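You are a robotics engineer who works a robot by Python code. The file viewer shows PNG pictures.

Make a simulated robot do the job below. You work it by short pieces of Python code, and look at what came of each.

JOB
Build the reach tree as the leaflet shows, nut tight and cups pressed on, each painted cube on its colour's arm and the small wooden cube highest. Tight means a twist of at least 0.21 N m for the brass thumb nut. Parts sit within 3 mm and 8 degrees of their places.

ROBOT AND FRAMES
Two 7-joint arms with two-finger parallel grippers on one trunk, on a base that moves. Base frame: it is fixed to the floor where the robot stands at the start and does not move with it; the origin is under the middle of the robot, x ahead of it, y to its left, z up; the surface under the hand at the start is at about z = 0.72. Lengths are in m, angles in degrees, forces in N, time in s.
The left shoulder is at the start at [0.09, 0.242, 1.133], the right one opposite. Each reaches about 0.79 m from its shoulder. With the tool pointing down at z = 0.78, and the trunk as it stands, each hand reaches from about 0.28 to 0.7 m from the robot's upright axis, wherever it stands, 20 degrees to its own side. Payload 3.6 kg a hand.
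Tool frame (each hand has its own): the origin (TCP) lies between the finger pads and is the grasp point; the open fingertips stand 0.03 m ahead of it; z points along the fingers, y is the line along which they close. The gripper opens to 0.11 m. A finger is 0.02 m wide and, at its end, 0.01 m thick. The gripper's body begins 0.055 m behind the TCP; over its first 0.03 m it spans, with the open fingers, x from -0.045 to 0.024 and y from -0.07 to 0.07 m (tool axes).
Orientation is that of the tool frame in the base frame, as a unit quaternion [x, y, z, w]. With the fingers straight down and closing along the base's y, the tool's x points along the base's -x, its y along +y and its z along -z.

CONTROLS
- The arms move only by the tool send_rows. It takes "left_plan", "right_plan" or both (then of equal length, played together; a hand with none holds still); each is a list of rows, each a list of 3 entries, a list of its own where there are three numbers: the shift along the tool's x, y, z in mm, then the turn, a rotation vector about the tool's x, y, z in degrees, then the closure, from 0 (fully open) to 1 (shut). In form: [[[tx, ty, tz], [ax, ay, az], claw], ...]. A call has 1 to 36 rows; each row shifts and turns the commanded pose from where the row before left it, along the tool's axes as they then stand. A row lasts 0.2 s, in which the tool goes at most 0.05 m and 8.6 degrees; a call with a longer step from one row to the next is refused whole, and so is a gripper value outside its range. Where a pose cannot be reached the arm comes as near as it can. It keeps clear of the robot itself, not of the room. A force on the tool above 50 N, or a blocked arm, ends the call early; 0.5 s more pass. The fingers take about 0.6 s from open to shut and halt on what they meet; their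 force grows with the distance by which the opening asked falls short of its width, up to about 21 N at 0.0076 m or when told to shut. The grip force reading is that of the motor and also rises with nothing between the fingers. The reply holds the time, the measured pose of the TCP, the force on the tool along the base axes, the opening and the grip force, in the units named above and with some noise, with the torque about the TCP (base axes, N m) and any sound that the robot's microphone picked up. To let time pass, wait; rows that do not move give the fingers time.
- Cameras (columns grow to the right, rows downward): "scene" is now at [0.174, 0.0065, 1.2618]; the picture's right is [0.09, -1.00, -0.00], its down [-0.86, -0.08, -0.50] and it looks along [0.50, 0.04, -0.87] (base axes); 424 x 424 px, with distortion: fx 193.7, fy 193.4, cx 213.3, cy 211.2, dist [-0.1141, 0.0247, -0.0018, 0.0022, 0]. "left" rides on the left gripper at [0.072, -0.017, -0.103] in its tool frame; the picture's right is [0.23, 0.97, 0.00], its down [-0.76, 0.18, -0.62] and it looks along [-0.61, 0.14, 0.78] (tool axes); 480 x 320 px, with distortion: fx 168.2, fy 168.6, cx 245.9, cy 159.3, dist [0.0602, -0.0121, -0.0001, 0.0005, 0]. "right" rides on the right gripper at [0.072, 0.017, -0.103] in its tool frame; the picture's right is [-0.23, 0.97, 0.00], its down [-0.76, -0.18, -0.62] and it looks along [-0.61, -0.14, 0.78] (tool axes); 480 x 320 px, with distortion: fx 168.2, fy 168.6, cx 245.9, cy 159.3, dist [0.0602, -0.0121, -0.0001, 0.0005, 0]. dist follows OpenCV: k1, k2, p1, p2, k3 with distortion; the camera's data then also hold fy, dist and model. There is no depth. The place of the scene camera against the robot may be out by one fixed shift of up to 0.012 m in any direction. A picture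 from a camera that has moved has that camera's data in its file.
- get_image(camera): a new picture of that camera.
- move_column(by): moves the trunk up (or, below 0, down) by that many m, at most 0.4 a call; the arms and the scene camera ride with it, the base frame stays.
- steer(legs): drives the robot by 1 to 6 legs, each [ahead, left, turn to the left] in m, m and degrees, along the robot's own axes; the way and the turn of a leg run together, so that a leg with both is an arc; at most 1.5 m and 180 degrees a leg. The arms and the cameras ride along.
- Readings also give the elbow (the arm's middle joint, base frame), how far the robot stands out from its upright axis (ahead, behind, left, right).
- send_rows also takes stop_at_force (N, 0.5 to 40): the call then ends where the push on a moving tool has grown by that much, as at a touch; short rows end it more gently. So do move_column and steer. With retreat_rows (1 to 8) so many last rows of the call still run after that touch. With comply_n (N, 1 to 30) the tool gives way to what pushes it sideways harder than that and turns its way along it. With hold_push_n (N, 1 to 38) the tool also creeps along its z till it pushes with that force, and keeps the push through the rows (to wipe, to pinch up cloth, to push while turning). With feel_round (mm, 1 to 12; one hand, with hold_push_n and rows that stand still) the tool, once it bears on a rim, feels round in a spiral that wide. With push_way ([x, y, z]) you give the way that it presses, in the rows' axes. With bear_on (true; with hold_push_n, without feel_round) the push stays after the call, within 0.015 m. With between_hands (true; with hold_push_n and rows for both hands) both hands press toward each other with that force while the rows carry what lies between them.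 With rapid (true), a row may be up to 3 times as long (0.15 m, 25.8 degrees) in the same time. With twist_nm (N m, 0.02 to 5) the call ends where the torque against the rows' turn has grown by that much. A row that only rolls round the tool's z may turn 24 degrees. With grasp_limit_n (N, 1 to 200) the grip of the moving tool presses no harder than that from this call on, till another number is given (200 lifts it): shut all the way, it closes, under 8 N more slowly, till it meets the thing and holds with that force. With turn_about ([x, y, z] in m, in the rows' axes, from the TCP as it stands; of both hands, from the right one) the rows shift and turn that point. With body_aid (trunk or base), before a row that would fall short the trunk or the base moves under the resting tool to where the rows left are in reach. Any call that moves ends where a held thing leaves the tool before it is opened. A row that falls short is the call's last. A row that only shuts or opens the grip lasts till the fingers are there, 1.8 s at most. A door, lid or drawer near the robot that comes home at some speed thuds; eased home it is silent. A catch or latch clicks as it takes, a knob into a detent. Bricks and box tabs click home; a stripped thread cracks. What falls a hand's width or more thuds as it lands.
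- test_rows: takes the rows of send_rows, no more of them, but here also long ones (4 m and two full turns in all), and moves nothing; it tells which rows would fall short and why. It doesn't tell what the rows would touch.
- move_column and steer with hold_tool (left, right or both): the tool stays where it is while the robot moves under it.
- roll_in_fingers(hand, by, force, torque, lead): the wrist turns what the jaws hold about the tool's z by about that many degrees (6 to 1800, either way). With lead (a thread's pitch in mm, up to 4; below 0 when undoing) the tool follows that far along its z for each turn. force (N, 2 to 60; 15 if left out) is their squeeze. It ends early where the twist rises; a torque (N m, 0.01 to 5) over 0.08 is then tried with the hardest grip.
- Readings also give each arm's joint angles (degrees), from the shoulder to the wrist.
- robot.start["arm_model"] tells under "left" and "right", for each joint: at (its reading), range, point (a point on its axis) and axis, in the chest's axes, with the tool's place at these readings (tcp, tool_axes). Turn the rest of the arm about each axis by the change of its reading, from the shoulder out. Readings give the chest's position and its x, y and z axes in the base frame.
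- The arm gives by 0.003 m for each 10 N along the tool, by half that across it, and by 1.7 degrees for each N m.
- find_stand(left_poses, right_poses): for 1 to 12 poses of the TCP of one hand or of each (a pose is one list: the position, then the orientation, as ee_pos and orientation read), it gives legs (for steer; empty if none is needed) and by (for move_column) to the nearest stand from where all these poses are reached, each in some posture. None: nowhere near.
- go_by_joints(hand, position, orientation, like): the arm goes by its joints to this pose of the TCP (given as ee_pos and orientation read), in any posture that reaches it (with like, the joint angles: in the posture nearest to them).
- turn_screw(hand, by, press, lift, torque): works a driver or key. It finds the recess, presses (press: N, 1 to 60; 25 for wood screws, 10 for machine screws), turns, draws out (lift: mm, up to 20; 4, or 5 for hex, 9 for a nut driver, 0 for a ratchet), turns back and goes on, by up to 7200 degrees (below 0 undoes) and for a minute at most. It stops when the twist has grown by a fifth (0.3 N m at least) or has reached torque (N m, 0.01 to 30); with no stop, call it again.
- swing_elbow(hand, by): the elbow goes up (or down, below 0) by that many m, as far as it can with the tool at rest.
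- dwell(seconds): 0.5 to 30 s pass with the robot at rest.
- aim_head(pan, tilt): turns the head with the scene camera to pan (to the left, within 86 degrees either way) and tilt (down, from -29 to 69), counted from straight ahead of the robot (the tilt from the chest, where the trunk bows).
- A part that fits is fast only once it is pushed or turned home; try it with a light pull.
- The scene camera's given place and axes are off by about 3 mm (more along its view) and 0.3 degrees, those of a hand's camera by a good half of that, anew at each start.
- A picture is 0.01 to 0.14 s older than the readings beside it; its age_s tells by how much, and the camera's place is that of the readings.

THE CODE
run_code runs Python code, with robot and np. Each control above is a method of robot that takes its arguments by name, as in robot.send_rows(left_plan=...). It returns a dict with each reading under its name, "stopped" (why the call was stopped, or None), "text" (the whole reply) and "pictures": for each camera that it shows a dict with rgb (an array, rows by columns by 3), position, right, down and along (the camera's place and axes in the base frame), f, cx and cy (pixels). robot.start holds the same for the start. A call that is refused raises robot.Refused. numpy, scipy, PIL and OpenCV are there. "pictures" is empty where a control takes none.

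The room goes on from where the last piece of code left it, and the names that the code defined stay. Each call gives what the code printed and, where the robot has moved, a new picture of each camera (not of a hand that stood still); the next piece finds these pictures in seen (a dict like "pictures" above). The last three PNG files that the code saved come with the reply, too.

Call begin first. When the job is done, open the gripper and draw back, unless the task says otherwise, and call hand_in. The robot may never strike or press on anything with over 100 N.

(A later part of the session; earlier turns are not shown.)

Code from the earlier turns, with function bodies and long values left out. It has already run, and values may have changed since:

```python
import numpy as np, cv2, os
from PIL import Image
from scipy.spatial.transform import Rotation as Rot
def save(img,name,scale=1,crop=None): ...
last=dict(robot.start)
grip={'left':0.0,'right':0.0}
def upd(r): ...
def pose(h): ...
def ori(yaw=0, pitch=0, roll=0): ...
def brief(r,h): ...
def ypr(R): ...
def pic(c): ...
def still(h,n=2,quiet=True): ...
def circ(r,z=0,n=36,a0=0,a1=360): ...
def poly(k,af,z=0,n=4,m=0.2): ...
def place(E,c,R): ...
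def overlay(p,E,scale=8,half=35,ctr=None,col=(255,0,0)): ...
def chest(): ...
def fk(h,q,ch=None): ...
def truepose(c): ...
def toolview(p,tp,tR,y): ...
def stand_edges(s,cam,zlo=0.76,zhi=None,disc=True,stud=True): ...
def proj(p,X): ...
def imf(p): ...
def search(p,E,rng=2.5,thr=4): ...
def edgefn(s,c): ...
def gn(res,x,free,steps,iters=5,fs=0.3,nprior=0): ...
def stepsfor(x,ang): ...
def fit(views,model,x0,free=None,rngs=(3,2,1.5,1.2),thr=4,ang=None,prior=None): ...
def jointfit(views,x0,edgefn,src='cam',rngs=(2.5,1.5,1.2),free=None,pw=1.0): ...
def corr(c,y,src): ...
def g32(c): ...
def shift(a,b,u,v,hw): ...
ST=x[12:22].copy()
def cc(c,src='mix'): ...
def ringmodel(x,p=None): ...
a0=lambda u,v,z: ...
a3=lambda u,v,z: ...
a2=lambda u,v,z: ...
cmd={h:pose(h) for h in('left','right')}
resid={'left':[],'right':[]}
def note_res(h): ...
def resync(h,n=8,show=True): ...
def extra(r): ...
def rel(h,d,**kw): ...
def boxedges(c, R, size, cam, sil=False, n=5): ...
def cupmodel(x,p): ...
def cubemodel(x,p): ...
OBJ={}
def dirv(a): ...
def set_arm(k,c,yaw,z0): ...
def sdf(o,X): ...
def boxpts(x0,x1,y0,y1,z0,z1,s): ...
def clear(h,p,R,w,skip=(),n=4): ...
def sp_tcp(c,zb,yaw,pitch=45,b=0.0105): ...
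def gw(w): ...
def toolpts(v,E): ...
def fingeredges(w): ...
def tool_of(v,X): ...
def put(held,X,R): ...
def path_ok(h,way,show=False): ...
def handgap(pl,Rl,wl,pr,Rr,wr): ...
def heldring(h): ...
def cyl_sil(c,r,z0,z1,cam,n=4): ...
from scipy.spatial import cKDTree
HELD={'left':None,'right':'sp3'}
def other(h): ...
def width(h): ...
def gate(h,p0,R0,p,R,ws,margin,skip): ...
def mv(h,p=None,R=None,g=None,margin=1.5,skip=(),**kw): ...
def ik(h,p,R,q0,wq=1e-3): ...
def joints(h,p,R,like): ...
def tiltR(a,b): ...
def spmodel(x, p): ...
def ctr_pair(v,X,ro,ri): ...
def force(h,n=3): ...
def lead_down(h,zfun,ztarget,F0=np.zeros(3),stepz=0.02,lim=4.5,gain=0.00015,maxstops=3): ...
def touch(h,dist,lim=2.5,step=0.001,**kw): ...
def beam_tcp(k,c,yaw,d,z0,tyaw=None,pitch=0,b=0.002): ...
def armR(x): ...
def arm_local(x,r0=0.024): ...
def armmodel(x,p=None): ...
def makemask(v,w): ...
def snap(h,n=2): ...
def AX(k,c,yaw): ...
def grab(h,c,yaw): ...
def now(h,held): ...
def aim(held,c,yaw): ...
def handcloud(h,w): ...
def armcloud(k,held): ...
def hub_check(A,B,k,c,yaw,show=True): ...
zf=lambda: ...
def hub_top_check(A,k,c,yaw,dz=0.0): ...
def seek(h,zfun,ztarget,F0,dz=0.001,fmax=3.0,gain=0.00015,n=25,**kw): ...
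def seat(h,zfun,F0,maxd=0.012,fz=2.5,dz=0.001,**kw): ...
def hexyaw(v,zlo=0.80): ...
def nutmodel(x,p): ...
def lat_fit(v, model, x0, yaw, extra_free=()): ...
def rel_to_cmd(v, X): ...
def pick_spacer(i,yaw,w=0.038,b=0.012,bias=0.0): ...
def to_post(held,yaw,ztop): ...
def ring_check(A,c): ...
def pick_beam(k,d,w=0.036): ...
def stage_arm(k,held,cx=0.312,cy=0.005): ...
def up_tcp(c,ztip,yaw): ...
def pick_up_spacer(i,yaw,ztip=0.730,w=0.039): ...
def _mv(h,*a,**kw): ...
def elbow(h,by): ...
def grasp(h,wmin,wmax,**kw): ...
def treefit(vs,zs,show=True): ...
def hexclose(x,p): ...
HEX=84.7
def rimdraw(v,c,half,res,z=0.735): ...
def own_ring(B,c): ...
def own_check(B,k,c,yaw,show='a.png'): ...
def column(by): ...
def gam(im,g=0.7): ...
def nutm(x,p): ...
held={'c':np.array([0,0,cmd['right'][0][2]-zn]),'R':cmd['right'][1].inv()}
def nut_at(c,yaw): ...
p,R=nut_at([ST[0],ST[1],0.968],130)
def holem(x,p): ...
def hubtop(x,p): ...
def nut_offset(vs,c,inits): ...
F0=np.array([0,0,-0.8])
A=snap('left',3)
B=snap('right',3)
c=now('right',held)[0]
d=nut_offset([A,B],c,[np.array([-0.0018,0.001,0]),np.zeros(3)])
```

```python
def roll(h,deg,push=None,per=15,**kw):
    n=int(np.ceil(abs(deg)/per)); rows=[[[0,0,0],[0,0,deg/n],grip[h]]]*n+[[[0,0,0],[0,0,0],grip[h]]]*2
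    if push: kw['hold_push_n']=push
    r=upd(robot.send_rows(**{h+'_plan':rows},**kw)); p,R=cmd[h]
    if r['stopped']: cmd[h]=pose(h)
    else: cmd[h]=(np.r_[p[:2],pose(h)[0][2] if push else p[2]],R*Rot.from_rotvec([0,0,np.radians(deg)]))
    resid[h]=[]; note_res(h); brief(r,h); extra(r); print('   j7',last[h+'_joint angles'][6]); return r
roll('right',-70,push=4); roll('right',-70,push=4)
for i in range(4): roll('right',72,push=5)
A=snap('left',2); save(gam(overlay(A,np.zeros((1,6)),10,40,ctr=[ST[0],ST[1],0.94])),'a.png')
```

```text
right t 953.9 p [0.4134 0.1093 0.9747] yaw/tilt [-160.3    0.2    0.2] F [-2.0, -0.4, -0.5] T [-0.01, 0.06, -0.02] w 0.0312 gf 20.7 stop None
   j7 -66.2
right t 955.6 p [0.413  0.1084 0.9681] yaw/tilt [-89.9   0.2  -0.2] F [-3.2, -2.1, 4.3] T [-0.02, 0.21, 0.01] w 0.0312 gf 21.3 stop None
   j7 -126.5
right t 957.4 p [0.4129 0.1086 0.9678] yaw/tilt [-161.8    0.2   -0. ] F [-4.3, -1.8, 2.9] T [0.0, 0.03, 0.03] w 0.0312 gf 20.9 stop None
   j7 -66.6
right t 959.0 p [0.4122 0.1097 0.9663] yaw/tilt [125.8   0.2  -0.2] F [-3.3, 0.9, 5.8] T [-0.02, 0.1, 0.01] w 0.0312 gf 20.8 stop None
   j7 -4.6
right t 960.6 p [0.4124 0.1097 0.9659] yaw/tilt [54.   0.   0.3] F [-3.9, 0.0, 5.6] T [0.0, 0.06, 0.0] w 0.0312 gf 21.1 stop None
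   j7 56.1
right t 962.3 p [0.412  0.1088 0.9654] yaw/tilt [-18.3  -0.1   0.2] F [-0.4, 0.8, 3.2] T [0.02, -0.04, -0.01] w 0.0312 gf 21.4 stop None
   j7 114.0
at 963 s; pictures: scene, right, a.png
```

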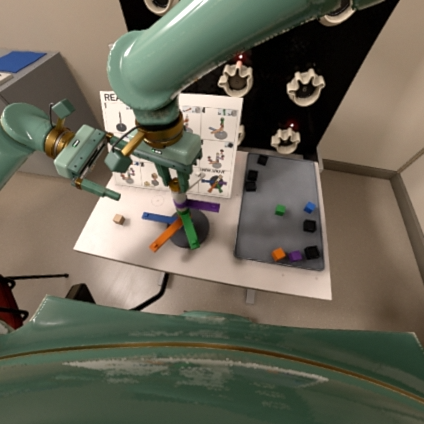

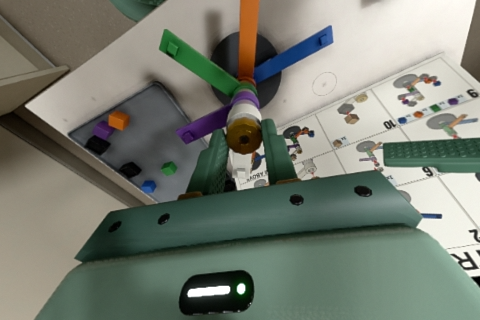

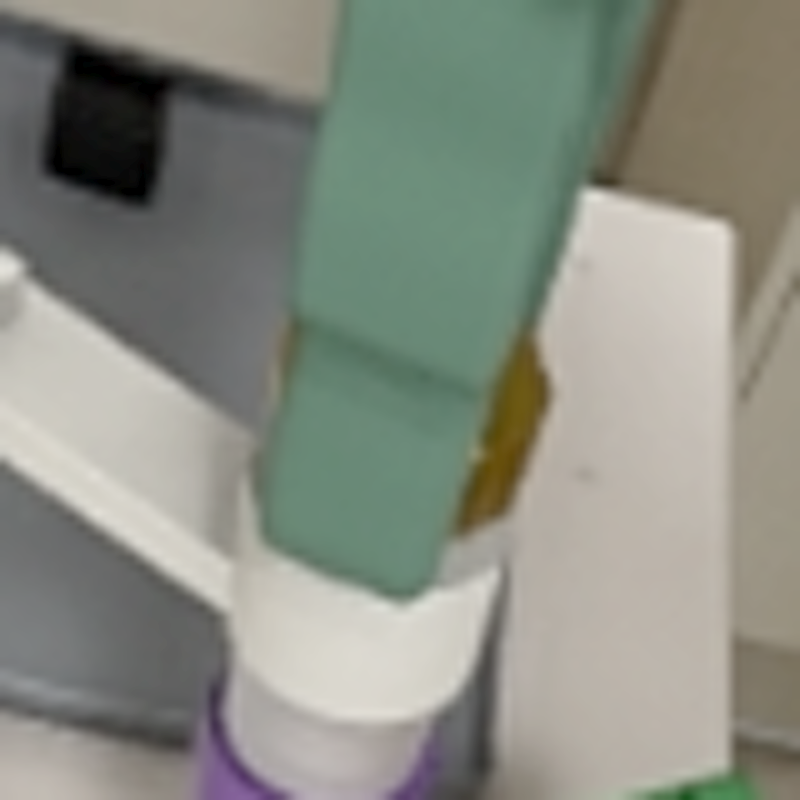

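```python
mv('right',g=gw(0.042),hold=2,margin=-10,quiet=False); HELD['right']=None; OBJ['nut']=[('c',ST[:2],0.016,0.93,0.946)]
res=[]
for az in range(0,130,8):
    for tilt in(25,35,45):
        for mode in(0,1):
            tip=np.r_[ST[:2],0.7365]+dirv(az)*0.05
            R=ori(az,-tilt) if mode==0 else ori(az+180,tilt)
            p=tip+[0,0,0.01*np.sin(np.radians(tilt))]-R.apply([0,0,0.03])
            c=clear('left',p,R,0.0,('disc','table'),1)[0]
            if c[0]>10: res.append((c[0],az,tilt,mode,c[1:],ik('left',p,R,np.array(last['left_joint angles']))))
for r in sorted(res,key=lambda a:-a[0])[:14]: print(r)
```

```text
right t 964.3 p [0.4123 0.1084 0.9657] yaw/tilt [-18.3  -0.1   0.1] F [0.2, -0.7, -0.5] T [-0.01, -0.02, -0.02] w 0.0422 gf 0.0 stop None
   err [-0.4 -0.5  0.3] [ 0.1  0.1 -0.3]
(16.2, 32, 35, 0, ('fing', 'blue'), (array([  69. ,   29.7,  -74.6,   73.4, -119. ,  111.1, -144.5]), 0.001))
(16.0, 24, 35, 0, ('cam', 'white'), (array([  72.6,   25.7,  -79.5,   68.6, -119.1,  114. , -153.2]), 0.001))
(15.7, 32, 25, 1, ('fing', 'blue'), (array([  54.4,   25.9,  -51.2,   84.1, -154.4,  128.8,   30.8]), 0.001))
(11.7, 40, 35, 0, ('fing', 'blue'), (array([  64.9,   33.5,  -69.7,   78.5, -118.9,  107.8, -135.7]), 0.001))
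(11.7, 40, 35, 1, ('fing', 'blue'), (array([  53.2,   27.4,  -48.4,   78.5, -144.1,  126.7,   33.5]), 0.001))
at 964 s; pictures: scene, right
```

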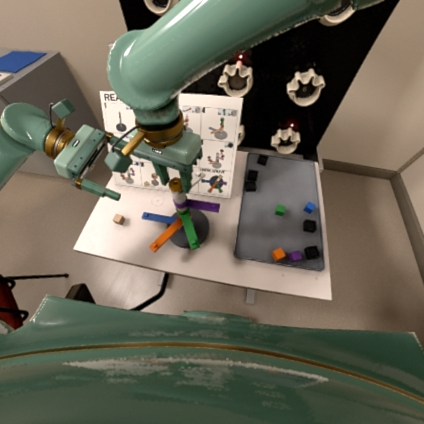

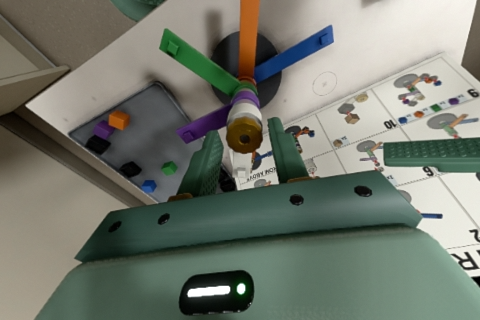

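```python
def disc_pose(az,tilt,r,z=0.7365):
    R=ori(az,-tilt); tip=np.r_[ST[:2],z]+dirv(az)*r
    return tip+[0,0,0.01*np.sin(np.radians(tilt))]-R.apply([0,0,0.03]),R
for tilt in(30,35,40):
    p,R=disc_pose(HEX,tilt,0.036); print(tilt,clear('left',p,R,0.044,('disc','table'),4),ik('left',p,R,np.array(last['left_joint angles'])))
p,R=disc_pose(HEX,38,0.036)
mv('left',[0.43,0.26,0.93],R,g=gw(0.044)); mv('left',p+dirv(HEX)*0.04+[0,0,0.06]); resync('left',2); A=snap('left')
xa,e,g=fit([A],lambda x,p:armmodel(x)[48:],AX('blue',[ST[0],ST[1],0.7745],HEX),[0,3],ang=[3,4,5]); print(xa[:4],e,rel_to_cmd(A,xa))
save(overlay(A,np.vstack([armmodel(xa)[48:],toolpts(A,fingeredges(0.044))]),5,(100,90),ctr=cmd['left'][0]+[0,-0.04,0]),'a.png'); print(last['chest position'],pose('right')[0])
```

```text
30 [(4.3, 'cam', 'white'), (6.0, 'cam', 'purple'), (6.8, 'cam', 'sp1'), (10.3, 'fing', 'blue')] (array([  38.2,   45.8,  -47. ,  110.8, -133. ,   88.3,  -76.5]), 0.0)
35 [(10.2, 'fing', 'blue'), (15.1, 'fing', 'orange'), (16.2, 'body', 'blue'), (18.3, 'cam', 'white')] (array([  35.7,   46.5,  -44.4,  109. , -126.7,   84.6,  -80.1]), 0.0)
40 [(9.4, 'body', 'blue'), (10.2, 'fing', 'blue'), (18.1, 'fing', 'orange'), (20.8, 'fing', 'sp3')] (array([  33.4,   47. ,  -42.2,  106.9, -120.2,   81.4,  -84.4]), 0.0)
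resync left 2 [ 1.8  0.6 -1.3] [ 0.02 -0.13 -0.19]
[ 0.4125  0.1088  0.7745 84.0332] 0.28100106087495763 [0.4121 0.1087 0.7736]
[0.0726, -0.0002, 1.1336] [0.4123 0.1083 0.9656]
at 967 s; pictures: scene, left, a.png
```

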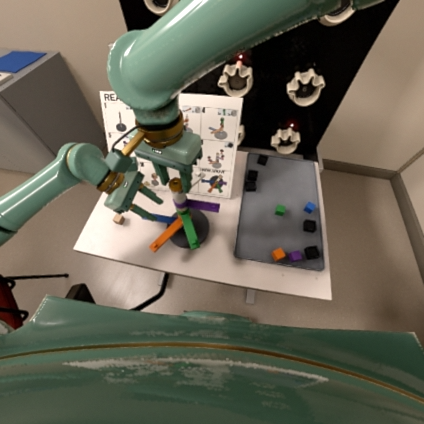

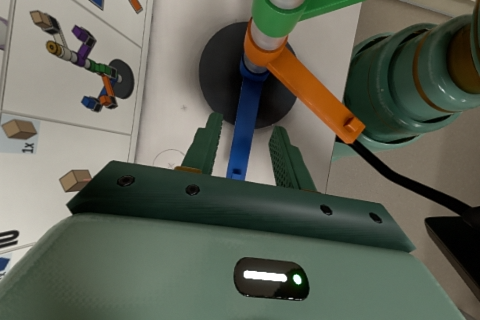

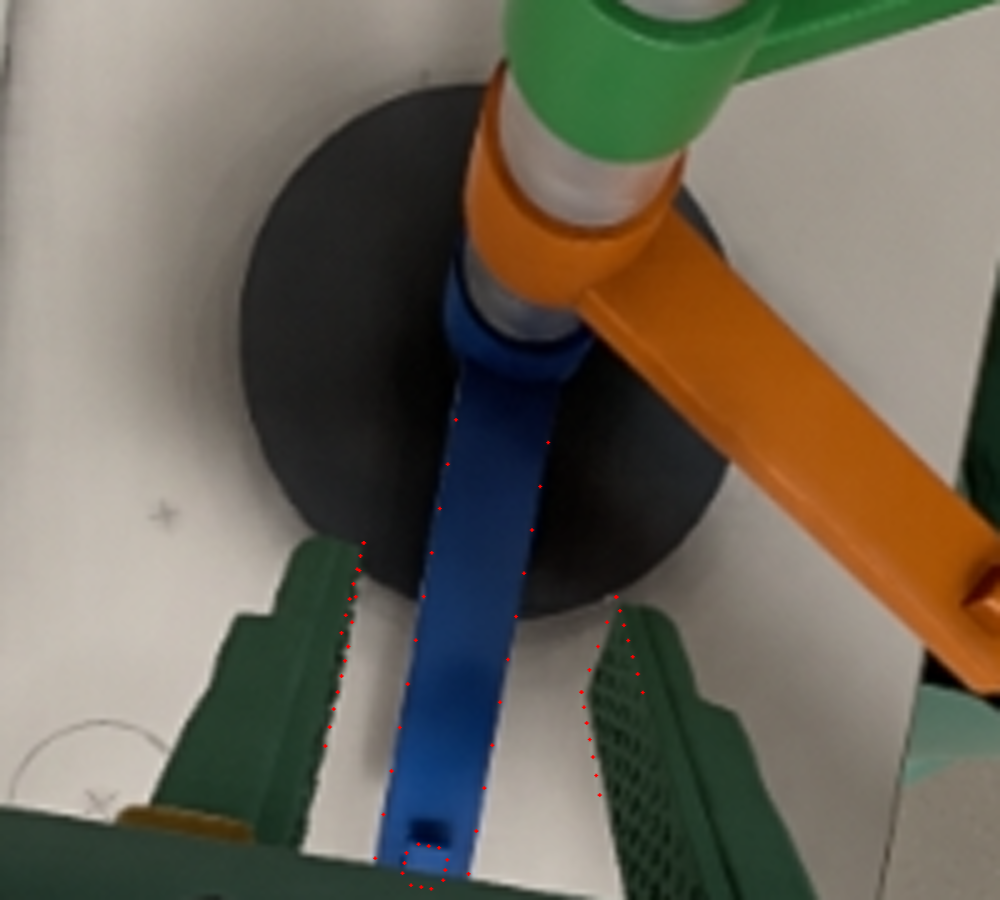

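```python
import inspect
print(OBJ.keys() if isinstance(OBJ,dict) else OBJ)
print(pose('left'),pose('right'))
print(cmd)
```

```text
dict_keys(['blue', 'orange', 'green', 'purple', 'white', 'sp0', 'sp1', 'sp2', 'sp3', 'sp4', 'cup0', 'cup1', 'cup2', 'cup3', 'cup4', 'cube_green', 'cube_blue', 'cube_purple', 'cube_orange', 'nut', 'rim', 'floor', 'table', 'disc', 'post', 'wall', 'wood'])
(array([0.4234, 0.2035, 0.8254]), Rotation.from_matrix(array([[-0.078 , -0.9952, -0.0597],
                            [-0.7842,  0.0982, -0.6127],
                            [ 0.6156, -0.001 , -0.7881]]))) (array([0.4123, 0.1083, 0.9656]), Rotation.from_matrix(array([[-0.9494,  0.314 , -0.0017],
                            [ 0.314 ,  0.9494,  0.0023],
                            [ 0.0023,  0.0017, -1.    ]])))
{'left': (array([0.4234, 0.2034, 0.8249]), Rotation.from_matrix(array([[-0.0767, -0.9954, -0.057 ],
                            [-0.7846,  0.0956, -0.6126],
                            [ 0.6152, -0.0023, -0.7884]]))), 'right': (array([0.4127, 0.1089, 0.9654]), Rotation.from_matrix(array([[-0.9511,  0.309 ,  0.    ],
                            [ 0.309 ,  0.9511,  0.    ],
                            [ 0.    ,  0.    , -1.    ]])))}
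at 967 s; pictures: none, as the robot has not moved
```

```python
vl=snap('left',1); vr=snap('right',1); vs=pic('scene')
save(gam(vl['rgb']),'l.png',2); save(gam(vr['rgb']),'r.png',2); save(gam(vs['rgb']),'s.png',2)
```

```text
at 968 s; pictures: scene, l.png, r.png, s.png
```

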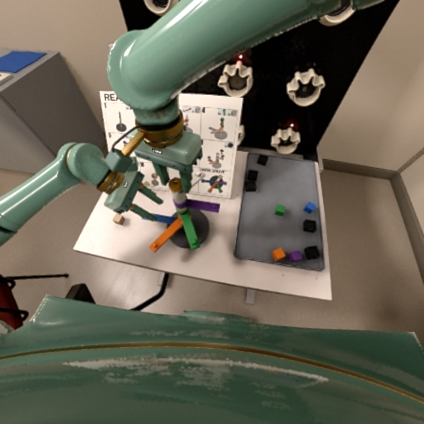

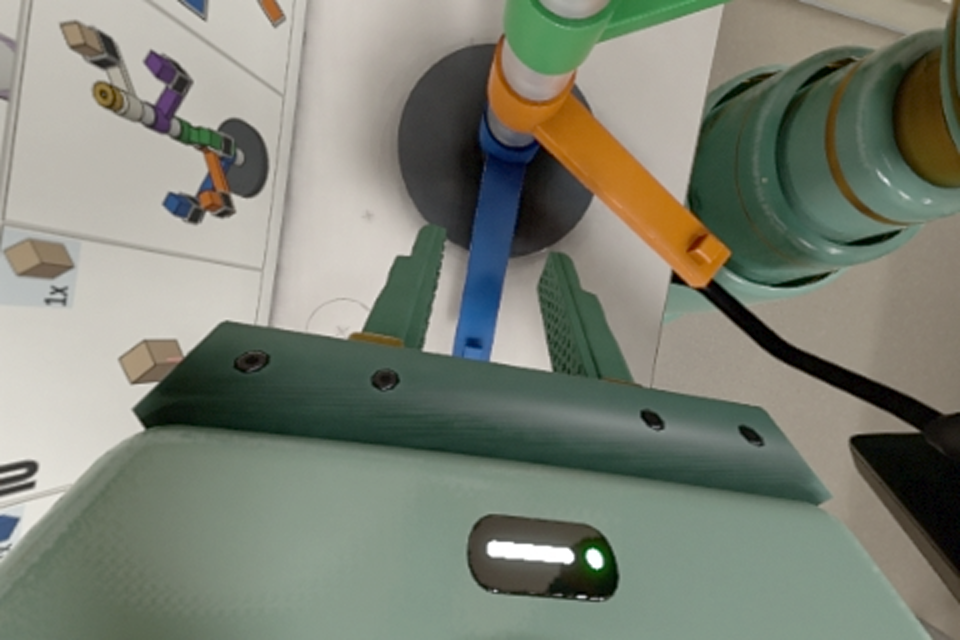

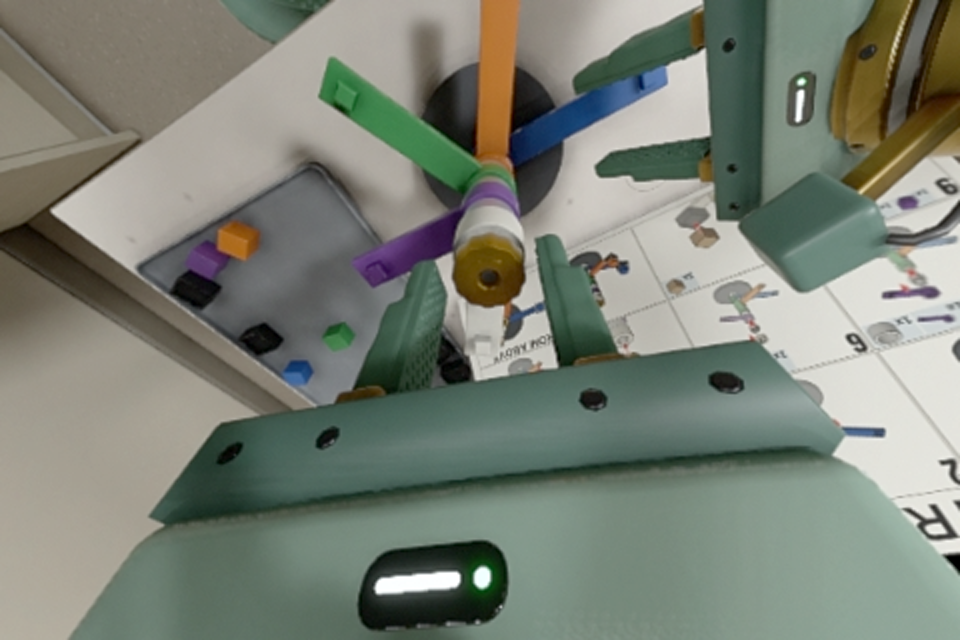

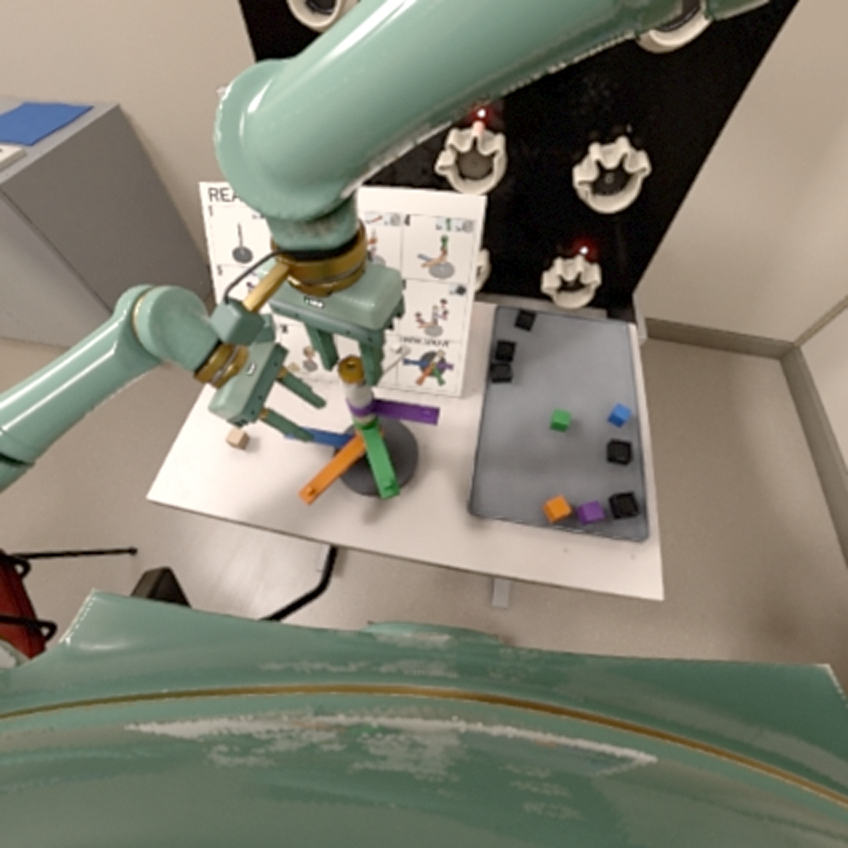

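```python
p,R=disc_pose(HEX,38,0.036)
print(p, clear('left',p,R,0.044,('disc',),6))
F0L,T0L=force('left',5); print(F0L,T0L)
mv('left',p+[0,0,0.012]+dirv(HEX)*0.006,R,skip=('disc',),step=0.012,stop_at_force=5)
vl=snap('left',1); save(gam(vl['rgb']),'l.png',2); print(force('left',4))
```

```text
[0.4179 0.1631 0.7663] [(10.2, 'fing', 'blue'), (12.1, 'body', 'blue'), (15.7, 'fing', 'table'), (16.9, 'fing', 'orange'), (20.6, 'fing', 'sp3'), (24.4, 'body', 'orange')]
[ 1.   0.3 -0.1] [ 0.   -0.02  0.  ]
(array([0.4, 0.6, 0.5]), array([-0.02,  0.04, -0.02]))
at 973 s; pictures: scene, left, l.png
```

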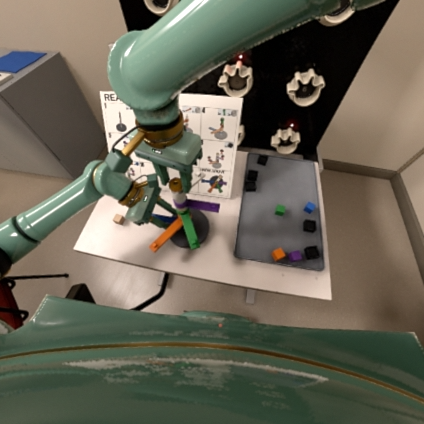

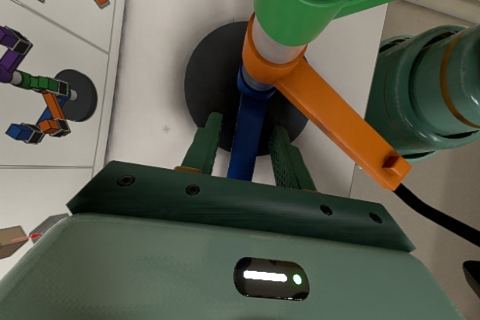

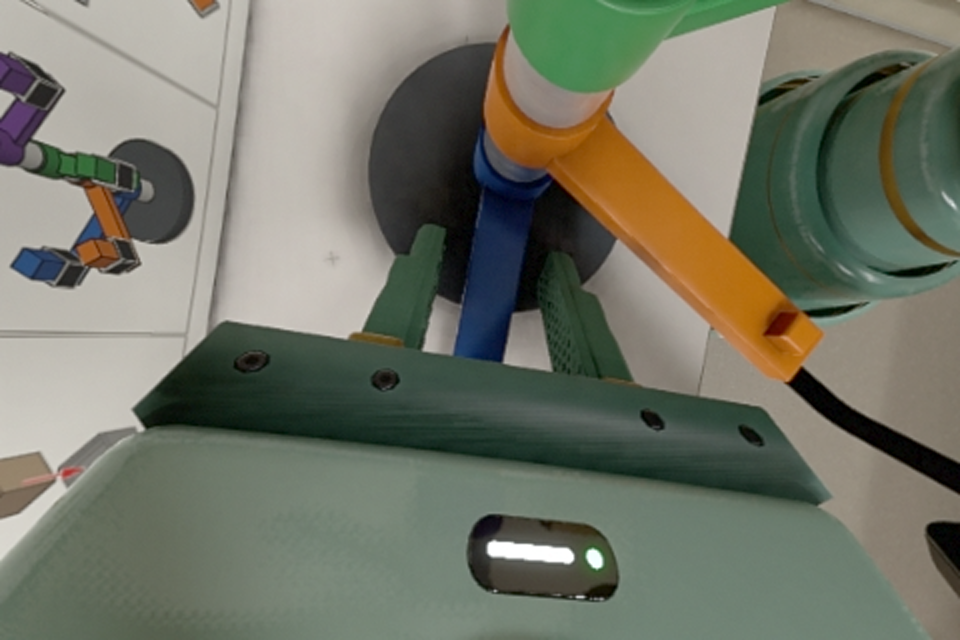

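```python
mv('left',p+[0,0,0.005],R,skip=('disc',),step=0.004,stop_at_force=4)
touch('left',0.010,lim=3,skip=('disc',))
print(cmd['left'][0],pose('left')[0])
for i in range(10):
    F,T=force('left',3); print(np.round(cmd['left'][0],4),F,T)
    if F[2]>13: break
    rel('left',[0,0,-0.0008],margin=-10,skip=('disc',))
vl=snap('left',1); save(gam(vl['rgb']),'l.png',2)
```

```text
left t 975.5 p [0.4199 0.1624 0.7683] yaw/tilt [ 84.9 -38.1   0. ] F [0.1, -0.1, 1.4] T [0.02, 0.03, -0.01] w 0.044 gf 0.3 stop stopped in row 7 (left hand): the force on the tool changed by as much as was asked; the commanded pose now lies on the row's line, as far along as the tool got
   err [ 2.  -0.7  0. ] [-0.1  0.   0.1]
touch True [-1.1  0.3  0.3] [ 0.    0.   -0.02]
[0.4179 0.1631 0.7683] [0.4165 0.162  0.7682]
[0.4179 0.1631 0.7683] [ 0.  -0.6  0.1] [ 0.   -0.02  0.04]
[0.4179 0.1631 0.7675] [-0.3  0.5  1.9] [-0.05  0.08  0.  ]
[0.4179 0.1631 0.7667] [0.  1.2 2.6] [-0.01  0.07 -0.02]
[0.4179 0.1631 0.7659] [-0.9  0.1  3.5] [-0.04  0.03  0.06]
[0.4179 0.1631 0.7651] [-2.1  0.5  9.1] [-0.06  0.07  0.03]
[0.4179 0.1631 0.7643] [-1.7  0.4 10.9] [-0.1   0.05  0.  ]
left t 983.0 p [0.417  0.1624 0.7677] yaw/tilt [ 84.9 -38.5   0.1] F [-2.2, 1.3, 13.7] T [-0.11, 0.18, -0.03] w 0.0439 gf 0.0 stop None
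   err [-0.9 -0.7  4.2] [-0.5  0.1  0.1]
[0.4179 0.1631 0.7635] [-2.8  0.  13.2] [-0.12  0.09 -0.01]
at 984 s; pictures: scene, left, l.png
```

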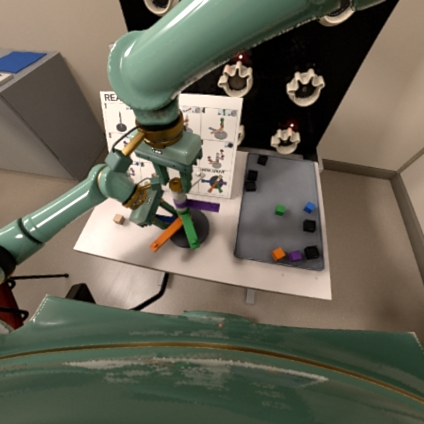

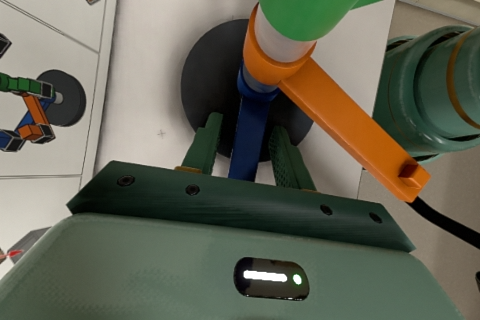

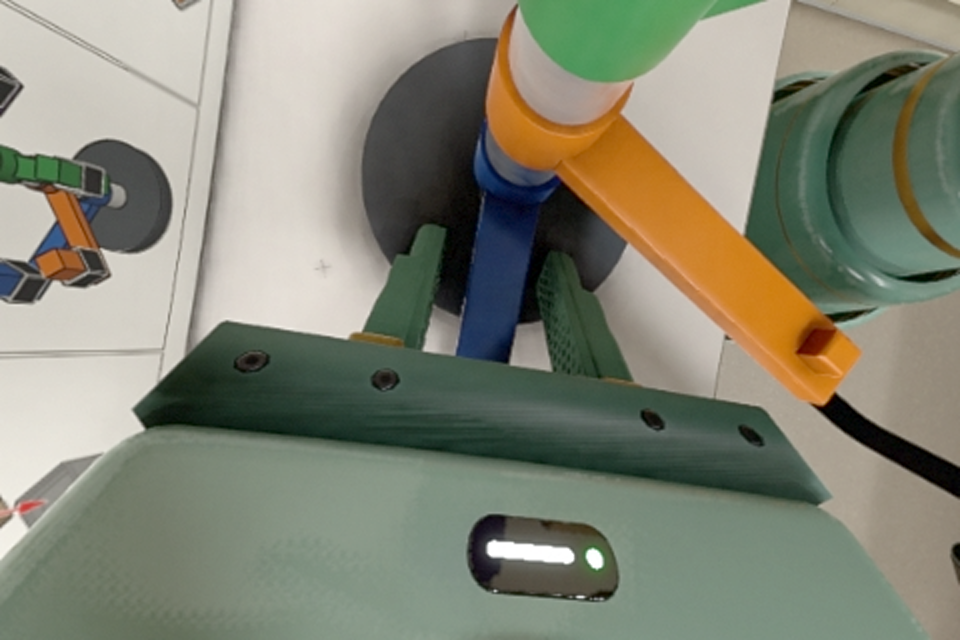

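```python
pl,Rl=pose('left'); B=pl+Rl.apply(np.vstack(list(handcloud('left',0.044).values()))); Tt=cKDTree(B)
pr=cmd['right'][0]
for y in range(-60,300,30):
    A=pr+ori(y,0).apply(np.vstack(list(handcloud('right',0.045).values())))
    print(y,round(Tt.query(A)[0].min(),3),clear('right',pr-[0,0,0.004],ori(y,0),0.045,('nut','post'),2))
print(last['right_joint angles'],[j['range'] for j in robot.start['arm_model']['right']['joints']] if 'joints' in robot.start['arm_model']['right'] else robot.start['arm_model']['right'])
print(force('right',4))
```

```text
-60 0.027 [(6.4, 'fing', 'white'), (24.1, 'fing', 'sp1')]
-30 0.022 [(6.5, 'fing', 'white'), (24.2, 'fing', 'sp1')]
0 0.021 [(6.4, 'fing', 'white'), (24.1, 'fing', 'sp1')]
30 0.029 [(6.3, 'fing', 'white'), (24.1, 'fing', 'sp1')]
60 0.04 [(6.3, 'fing', 'white'), (24.1, 'fing', 'sp1')]
90 0.038 [(6.3, 'fing', 'white'), (24.1, 'fing', 'sp1')]
120 0.027 [(6.4, 'fing', 'white'), (24.1, 'fing', 'sp1')]
150 0.022 [(6.5, 'fing', 'white'), (24.2, 'fing', 'sp1')]
180 0.021 [(6.4, 'fing', 'white'), (24.1, 'fing', 'sp1')]
210 0.029 [(6.3, 'fing', 'white'), (24.1, 'fing', 'sp1')]
240 0.04 [(6.3, 'fing', 'white'), (24.1, 'fing', 'sp1')]
270 0.038 [(6.3, 'fing', 'white'), (24.1, 'fing', 'sp1')]
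[138.2, -15.1, -122.7, 87.1, 154.3, -67.6, 114.0] {'at': [99.87, 58.06, -79.31, 128.78, -126.14, 121.04, -150.48], 'range': [[-66.0, 170.0], [-23.0, 147.0], [-147.0, 147.0], [2.0, 144.0], [-164.0, 164.0], [-164.0, 164.0], [-172.0, 172.0]], 'point': [[0.0193, -0.1736, 0.0002], [0.0193, -0.2417, 0.0002], [0.068, -0.3211, 0.0087], [0.2049, -0.4913, 0.0381], [0.2578, -0.4147, 0.0643], [0.3144, -0.2313, 0.1029], [0.3252, -0.2313, 0.0489]], 'axis': [[0.0, -1.0, 0.0], [0.1719, 0.0, -0.9851], [0.5212, -0.8486, 0.091], [-0.324, -0.098, 0.941], [0.2891, 0.9368, 0.1971], [-0.32, 0.7535, -0.5743], [0.1966, 0.0, -0.9805]], 'slides': [False, False, False, False, False, False, False], 'tcp': [0.3518, -0.2313, -0.0834], 'tool_axes': [[-0.9805, 0.0, -0.1966], [0.0, 1.0, -0.0001], [0.1966, 0.0, -0.9805]]}
(array([0.1, 0.5, 0.1]), array([ 0.02, -0.03, -0.02]))
at 986 s; pictures: scene
```

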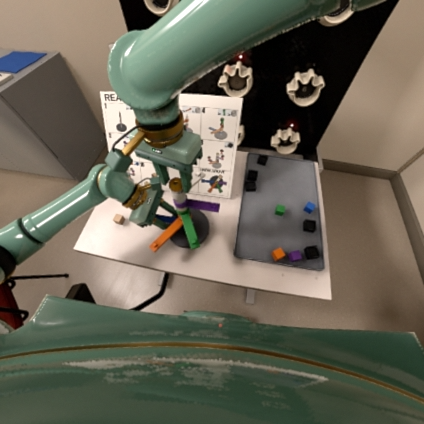

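```python
roll('right',-60); print(force('right',3))
mv('right',g=1.0,hold=2,quiet=False,margin=-10,grasp_limit_n=8); print(force('right',5), force('left',3))
mv('right',g=gw(0.042),hold=2,margin=-10)
roll('right',-90)
mv('right',g=1.0,hold=2,quiet=False,margin=-10,grasp_limit_n=8); print(force('right',5), force('left',3))
vr=snap('right',1); save(gam(vr['rgb']),'r.png',4,(150,60,350,220))
```

```text
right t 986.8 p [0.4137 0.1075 0.9654] yaw/tilt [41.9  0.2  0.3] F [0.4, -0.1, -0.8] T [0.0, 0.0, -0.03] w 0.0422 gf 0.1 stop None
   j7 73.4
(array([-0.6, -1.4,  0.4]), array([ 0.  , -0.03, -0.02]))
right t 989.1 p [0.4134 0.1076 0.9659] yaw/tilt [41.8  0.1  0.3] F [-2.0, 2.5, 0.3] T [0.03, -0.01, 0.0] w 0.0318 gf 7.4 stop None
   err [ 0.7 -1.3  0.5] [ 0.3  0.1 -0.2]
(array([-1.3,  2.9,  0.5]), array([ 0.  , -0.01, -0.01])) (array([-1.8, -0.5, 13.6]), array([-0.15,  0.08,  0.02]))
right t 993.6 p [0.4137 0.109  0.9662] yaw/tilt [132.1   0.1   0.2] F [-0.1, -0.8, -1.1] T [-0.02, 0.0, 0.0] w 0.0418 gf 0.0 stop None
   j7 -4.0
right t 995.0 p [0.4133 0.1079 0.9645] yaw/tilt [132.1   0.1   0.2] F [-2.5, 0.3, 0.0] T [-0.04, 0.04, -0.01] w 0.0316 gf 8.1 stop None
   err [ 0.6 -1.  -0.9] [-0.1  0.2  0.1]
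(array([-2.7, -0.2, -0.3]), array([0.01, 0.01, 0.03])) (array([-1.6, -0.1, 13. ]), array([-0.16,  0.09,  0.  ]))
at 997 s; pictures: scene, right, r.png
```

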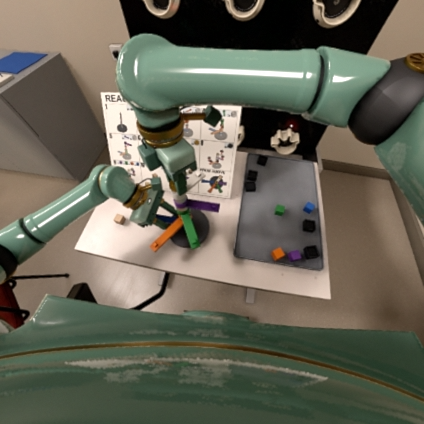

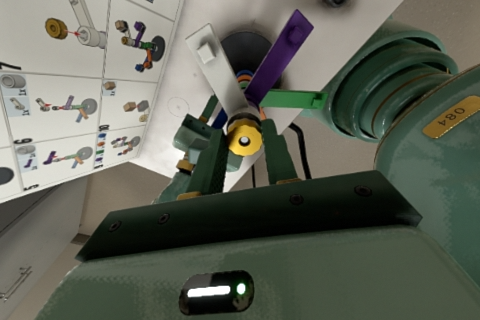

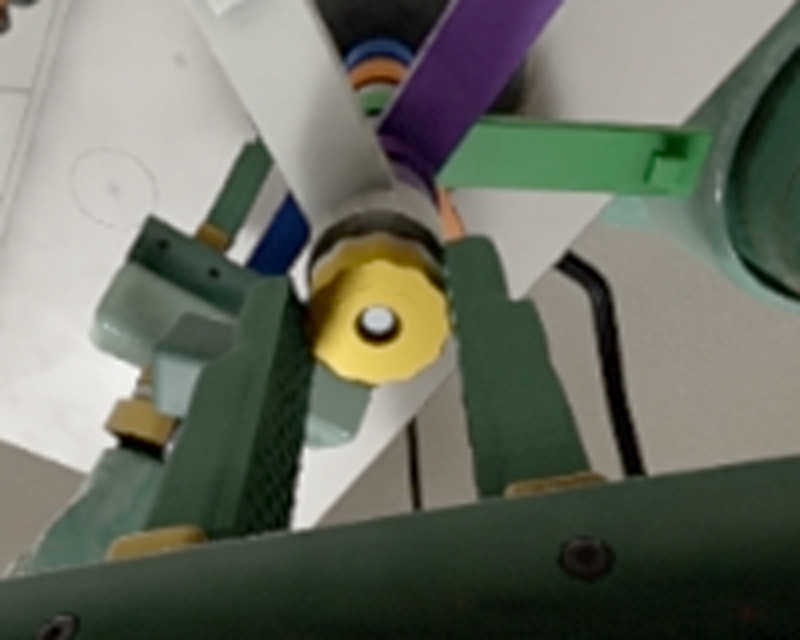

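```python
rel('right',[-0.0007,0.0002,0],margin=-10,grasp_limit_n=200); print(force('right',5))
r=upd(robot.roll_in_fingers(hand='right',by=360,lead=1.25,torque=0.3,force=15))
print(r['text'])
cmd['right']=pose('right'); resid['right']=[]
```

```text
(array([-0.3, -3.8, -0.2]), array([-0.04, -0.03,  0.03]))
t: 1015.9
left_ee_pos: [0.4181, 0.1632, 0.7675]
left_orientation: [-0.637, 0.697, -0.222, -0.244]
left_wrist_force: [-0.9, 0.5, 13.1]
left_mean force: [-1.73, 0.12, 12.64]
left_ft_torque: [-0.11, 0.11, -0.02]
left_gripper_width: 0.0441
left_finger_force: 0.0
left_joint angles: [35.2, 47.4, -44.7, 107.0, -120.9, 80.6, -82.3]
left_elbow: [0.2013, 0.4568, 0.9341]
right_ee_pos: [0.413, 0.1085, 0.9639]
right_orientation: [0.408, 0.913, 0.002, 0.0]
right_wrist_force: [0.1, 0.5, 0.8]
right_mean force: [0.16, -0.02, 0.22]
right_ft_torque: [0.01, 0.03, 0.01]
right_gripper_width: 0.0485
right_finger_force: 0.0
right_joint angles: [134.4, -13.8, -120.0, 86.9, 149.4, -70.2, 148.0]
right_elbow: [0.3495, -0.1444, 1.2826]
trunk travel left (down, up): [-0.25, 0.513]
robot x, y, heading: [-0.0, -0.0009, 0.1]
stands out: [0.482, 0.272, 0.536, 0.306]
chest position: [0.0702, -0.0001, 1.1357]
chest axes: [[0.9806, 0.0, -0.1958], [0.0, 1.0, 0.0001], [0.1958, -0.0001, 0.9806]]
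head pan, tilt: [5.2, 60.1]
fingers rolled: 360.0
strokes: 3
at 1016 s; pictures: scene, right
```

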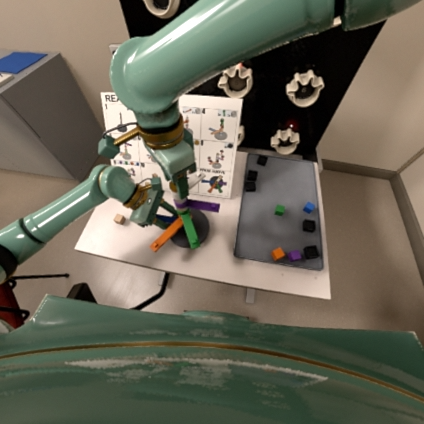

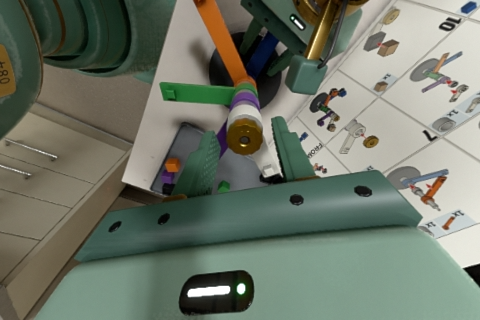

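```python
grip['right']=gw(0.0485)
r=upd(robot.roll_in_fingers(hand='right',by=720,lead=1.25,torque=0.3,force=15))
print(r['text'])
cmd['right']=pose('right'); resid['right']=[]; grip['right']=gw(last['right_gripper_width'])
```

```text
t: 1061.6
left_ee_pos: [0.4182, 0.1632, 0.7675]
left_orientation: [-0.637, 0.697, -0.222, -0.244]
left_wrist_force: [-0.8, 0.5, 13.4]
left_mean force: [-1.14, 0.23, 12.8]
left_ft_torque: [-0.11, 0.14, -0.03]
left_gripper_width: 0.0438
left_finger_force: 0.0
left_joint angles: [35.2, 47.4, -44.7, 107.0, -120.9, 80.6, -82.3]
left_elbow: [0.2013, 0.4568, 0.9341]
right_ee_pos: [0.4148, 0.1084, 0.9622]
right_orientation: [0.412, 0.911, 0.003, -0.002]
right_wrist_force: [-0.3, -0.9, -0.7]
right_mean force: [-0.47, -0.04, 0.08]
right_ft_torque: [0.02, 0.01, 0.02]
right_gripper_width: 0.0485
right_finger_force: 0.0
right_joint angles: [132.4, -12.7, -118.6, 86.8, 147.3, -71.6, 149.9]
right_elbow: [0.3533, -0.1487, 1.2731]
trunk travel left (down, up): [-0.25, 0.513]
robot x, y, heading: [-0.0, -0.0009, 0.1]
stands out: [0.482, 0.272, 0.536, 0.306]
chest position: [0.0703, -0.0002, 1.1357]
chest axes: [[0.9806, 0.0, -0.1958], [0.0, 1.0, 0.0001], [0.1958, -0.0001, 0.9806]]
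head pan, tilt: [5.2, 60.1]
fingers rolled: 720.0
strokes: 5
at 1062 s; pictures: scene
```

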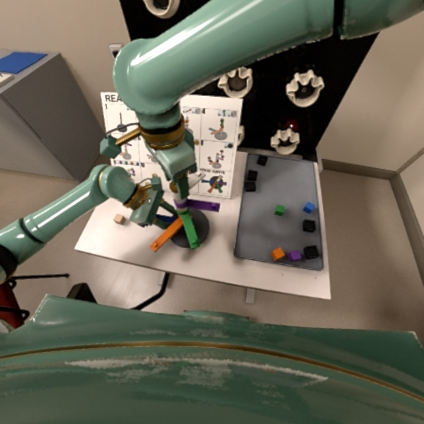

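```python
ps=[]
for i in range(6):
    still('right',1); ps.append(pose('right')[0])
print(np.mean(ps,0),np.std(ps,0))
cmd['right']=(np.mean(ps,0),pose('right')[1])
vr2=snap('right',3); 
save(gam(vr2['rgb']),'r.png',6,(180,60,320,190))
save(gam(seen['scene']['rgb']),'s.png',8,(140,150,230,260))
print(clear('right',*cmd['right'],0.0485,('nut','post'),2))
```

```text
[0.4147 0.1084 0.9622] [0. 0. 0.]
[(7.3, 'fing', 'white'), (25.0, 'fing', 'sp1')]
at 1064 s; pictures: scene, r.png, s.png
```

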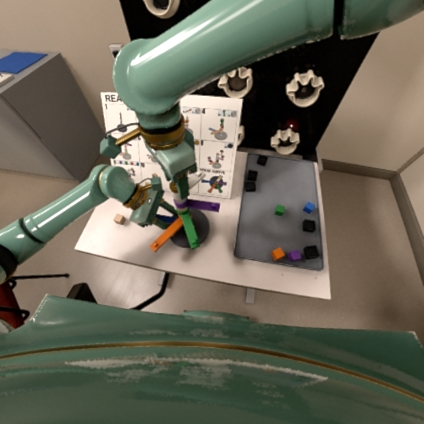

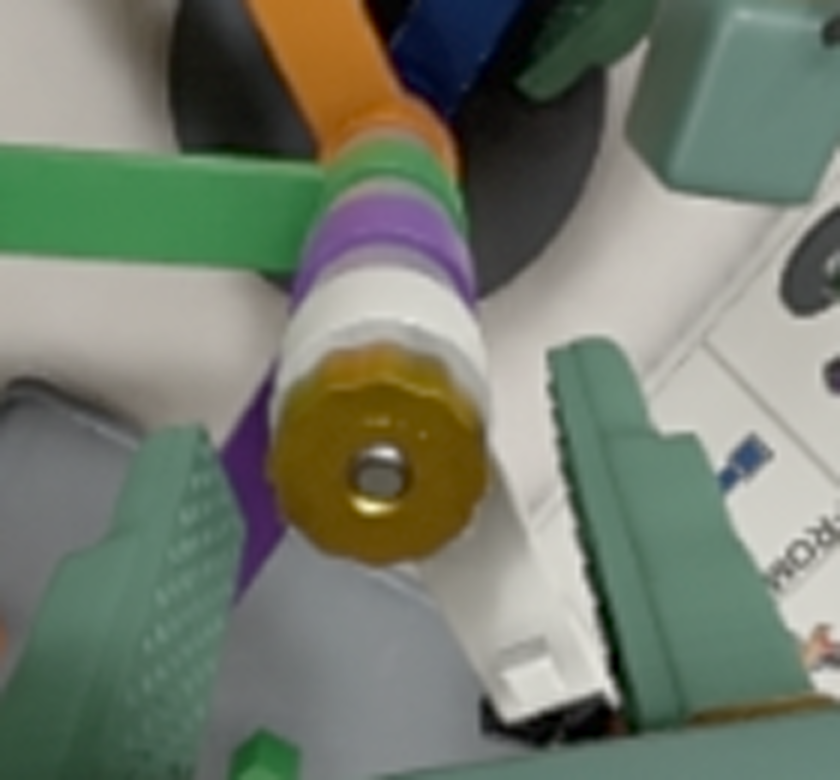

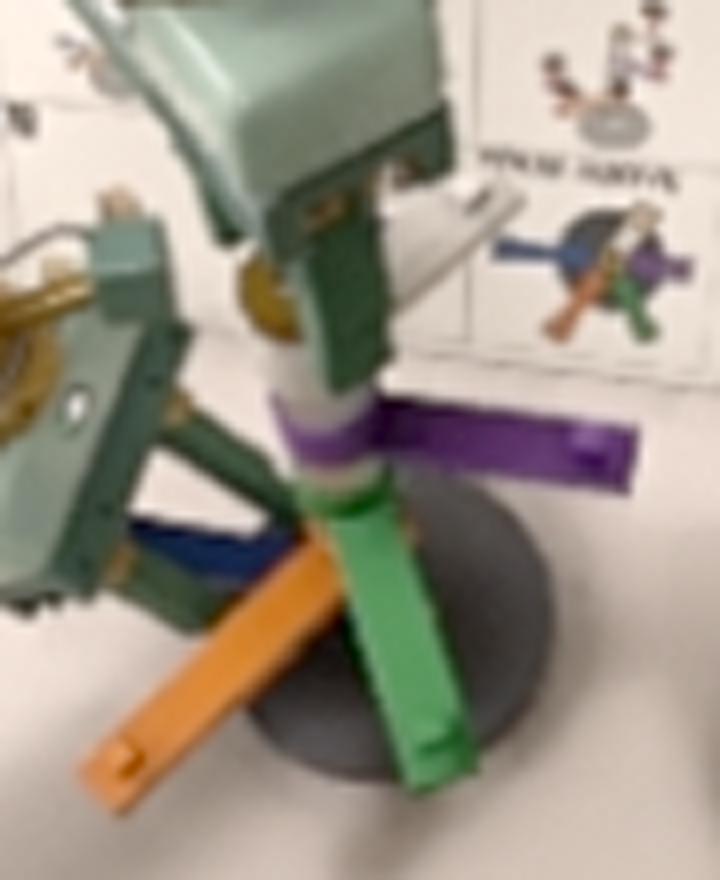

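```python
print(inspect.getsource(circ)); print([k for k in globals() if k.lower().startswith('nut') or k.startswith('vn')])
def nutcrop(v,s=12,h=30):
    return gam(overlay(v,np.array([[9,9,9,0,0,1.]]),s,h,ctr=np.r_[ST[:2],0.938]))
Image.fromarray(np.hstack([nutcrop(vr),nutcrop(vr2)])).save('a.png')
for v in (vr,vr2):
    for z in (0.9278,0.9435): print(z,proj(v,np.r_[ST[:2],z]))
```

```text
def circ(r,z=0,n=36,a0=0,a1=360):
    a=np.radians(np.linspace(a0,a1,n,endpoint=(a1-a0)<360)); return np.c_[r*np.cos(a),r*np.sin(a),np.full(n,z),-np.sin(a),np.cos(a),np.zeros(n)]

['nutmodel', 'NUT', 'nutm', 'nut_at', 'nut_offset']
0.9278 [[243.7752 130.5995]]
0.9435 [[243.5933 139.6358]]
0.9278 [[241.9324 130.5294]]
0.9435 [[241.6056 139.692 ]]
at 1064 s; pictures: a.png
```

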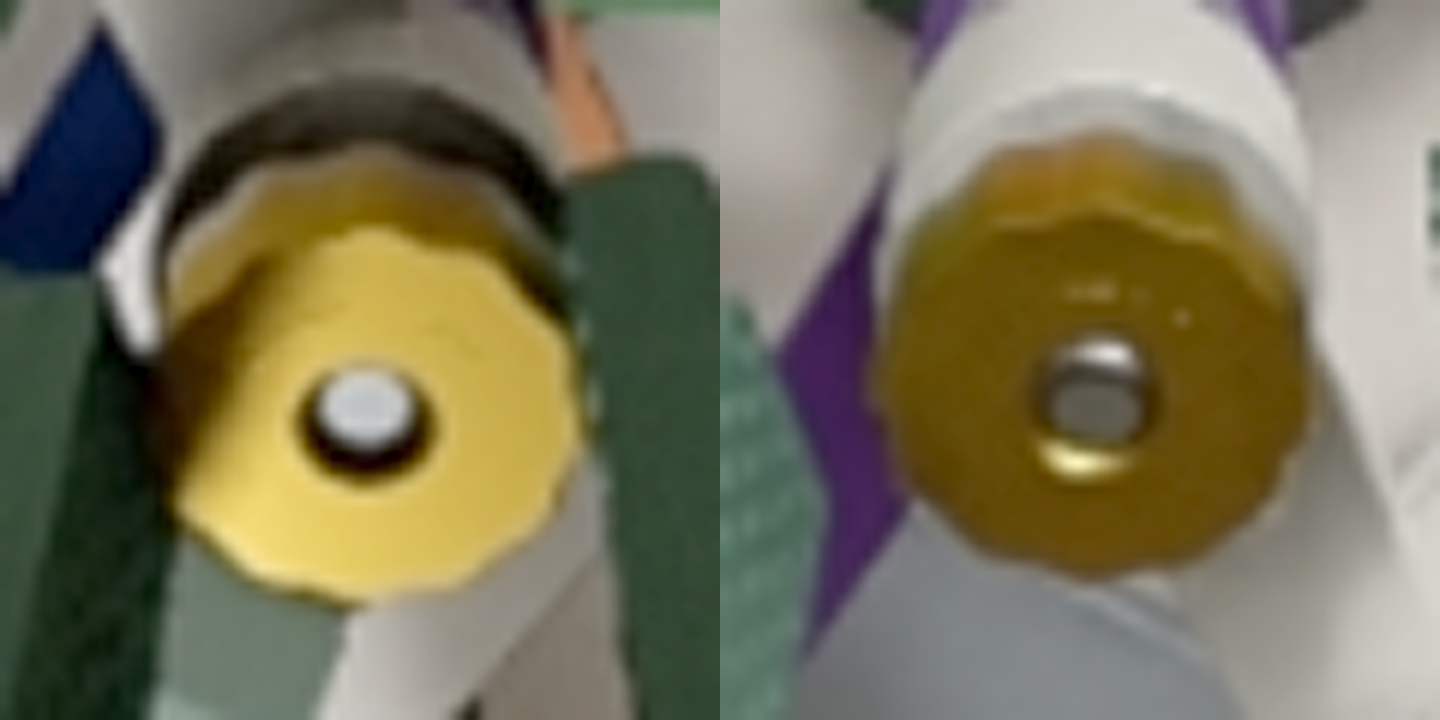

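```python
print(ypr(cmd['right'][1]))
mv('right',g=gw(0.042),hold=1,margin=-10)
def centre(h,n=3):
    mv(h,g=1.0,hold=2,margin=-10,grasp_limit_n=10)
    for i in range(n):
        F,T=force(h,5); ay=cmd[h][1].apply([0,1,0]); f=F@ay; print(' w',last[h+'_gripper_width'],F,round(f,1),T,pose(h)[0])
        if abs(f)<1.2: break
        rel(h,ay*np.clip(f*0.00015,-0.001,0.001),margin=-10)
    mv(h,g=gw(0.042),hold=2,margin=-10,grasp_limit_n=200)
centre('right'); roll('right',-90); centre('right'); roll('right',-90); centre('right')
```

```text
[-48.6691  -0.3505   0.2188]
 w 0.0311 [ 0.9 -1.   0.3] 0.0 [-0.03  0.02 -0.03] [0.4134 0.1079 0.9621]
right t 1070.3 p [0.4137 0.1081 0.9623] yaw/tilt [41.7  0.2  0.2] F [0.0, -0.4, 0.7] T [-0.02, 0.03, 0.04] w 0.0417 gf 0.0 stop None
   j7 77.7
 w 0.0317 [-2.3  0.2 -0.5] 1.7 [-0.04  0.01  0.01] [0.4131 0.1083 0.9621]
 w 0.0317 [-3.1 -0.8  0.1] 1.4 [-0.01  0.    0.01] [0.4131 0.1083 0.9621]
 w 0.0317 [ 0.7 -3.8  0.1] -3.3 [-0.05  0.03  0.01] [0.4131 0.1084 0.9621]
right t 1080.0 p [0.4141 0.1092 0.9627] yaw/tilt [131.8   0.4  -0.4] F [0.4, -0.4, 0.1] T [-0.01, -0.04, -0.01] w 0.0415 gf 0.2 stop None
   j7 -0.4
 w 0.0315 [-2.2  0.   0.2] 1.7 [ 0.03 -0.01  0.02] [0.4134 0.1082 0.9617]
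 w 0.0315 [ 0.1  0.  -0.1] -0.1 [0.03 0.02 0.  ] [0.4134 0.1082 0.9617]
at 1085 s; pictures: scene, right
```

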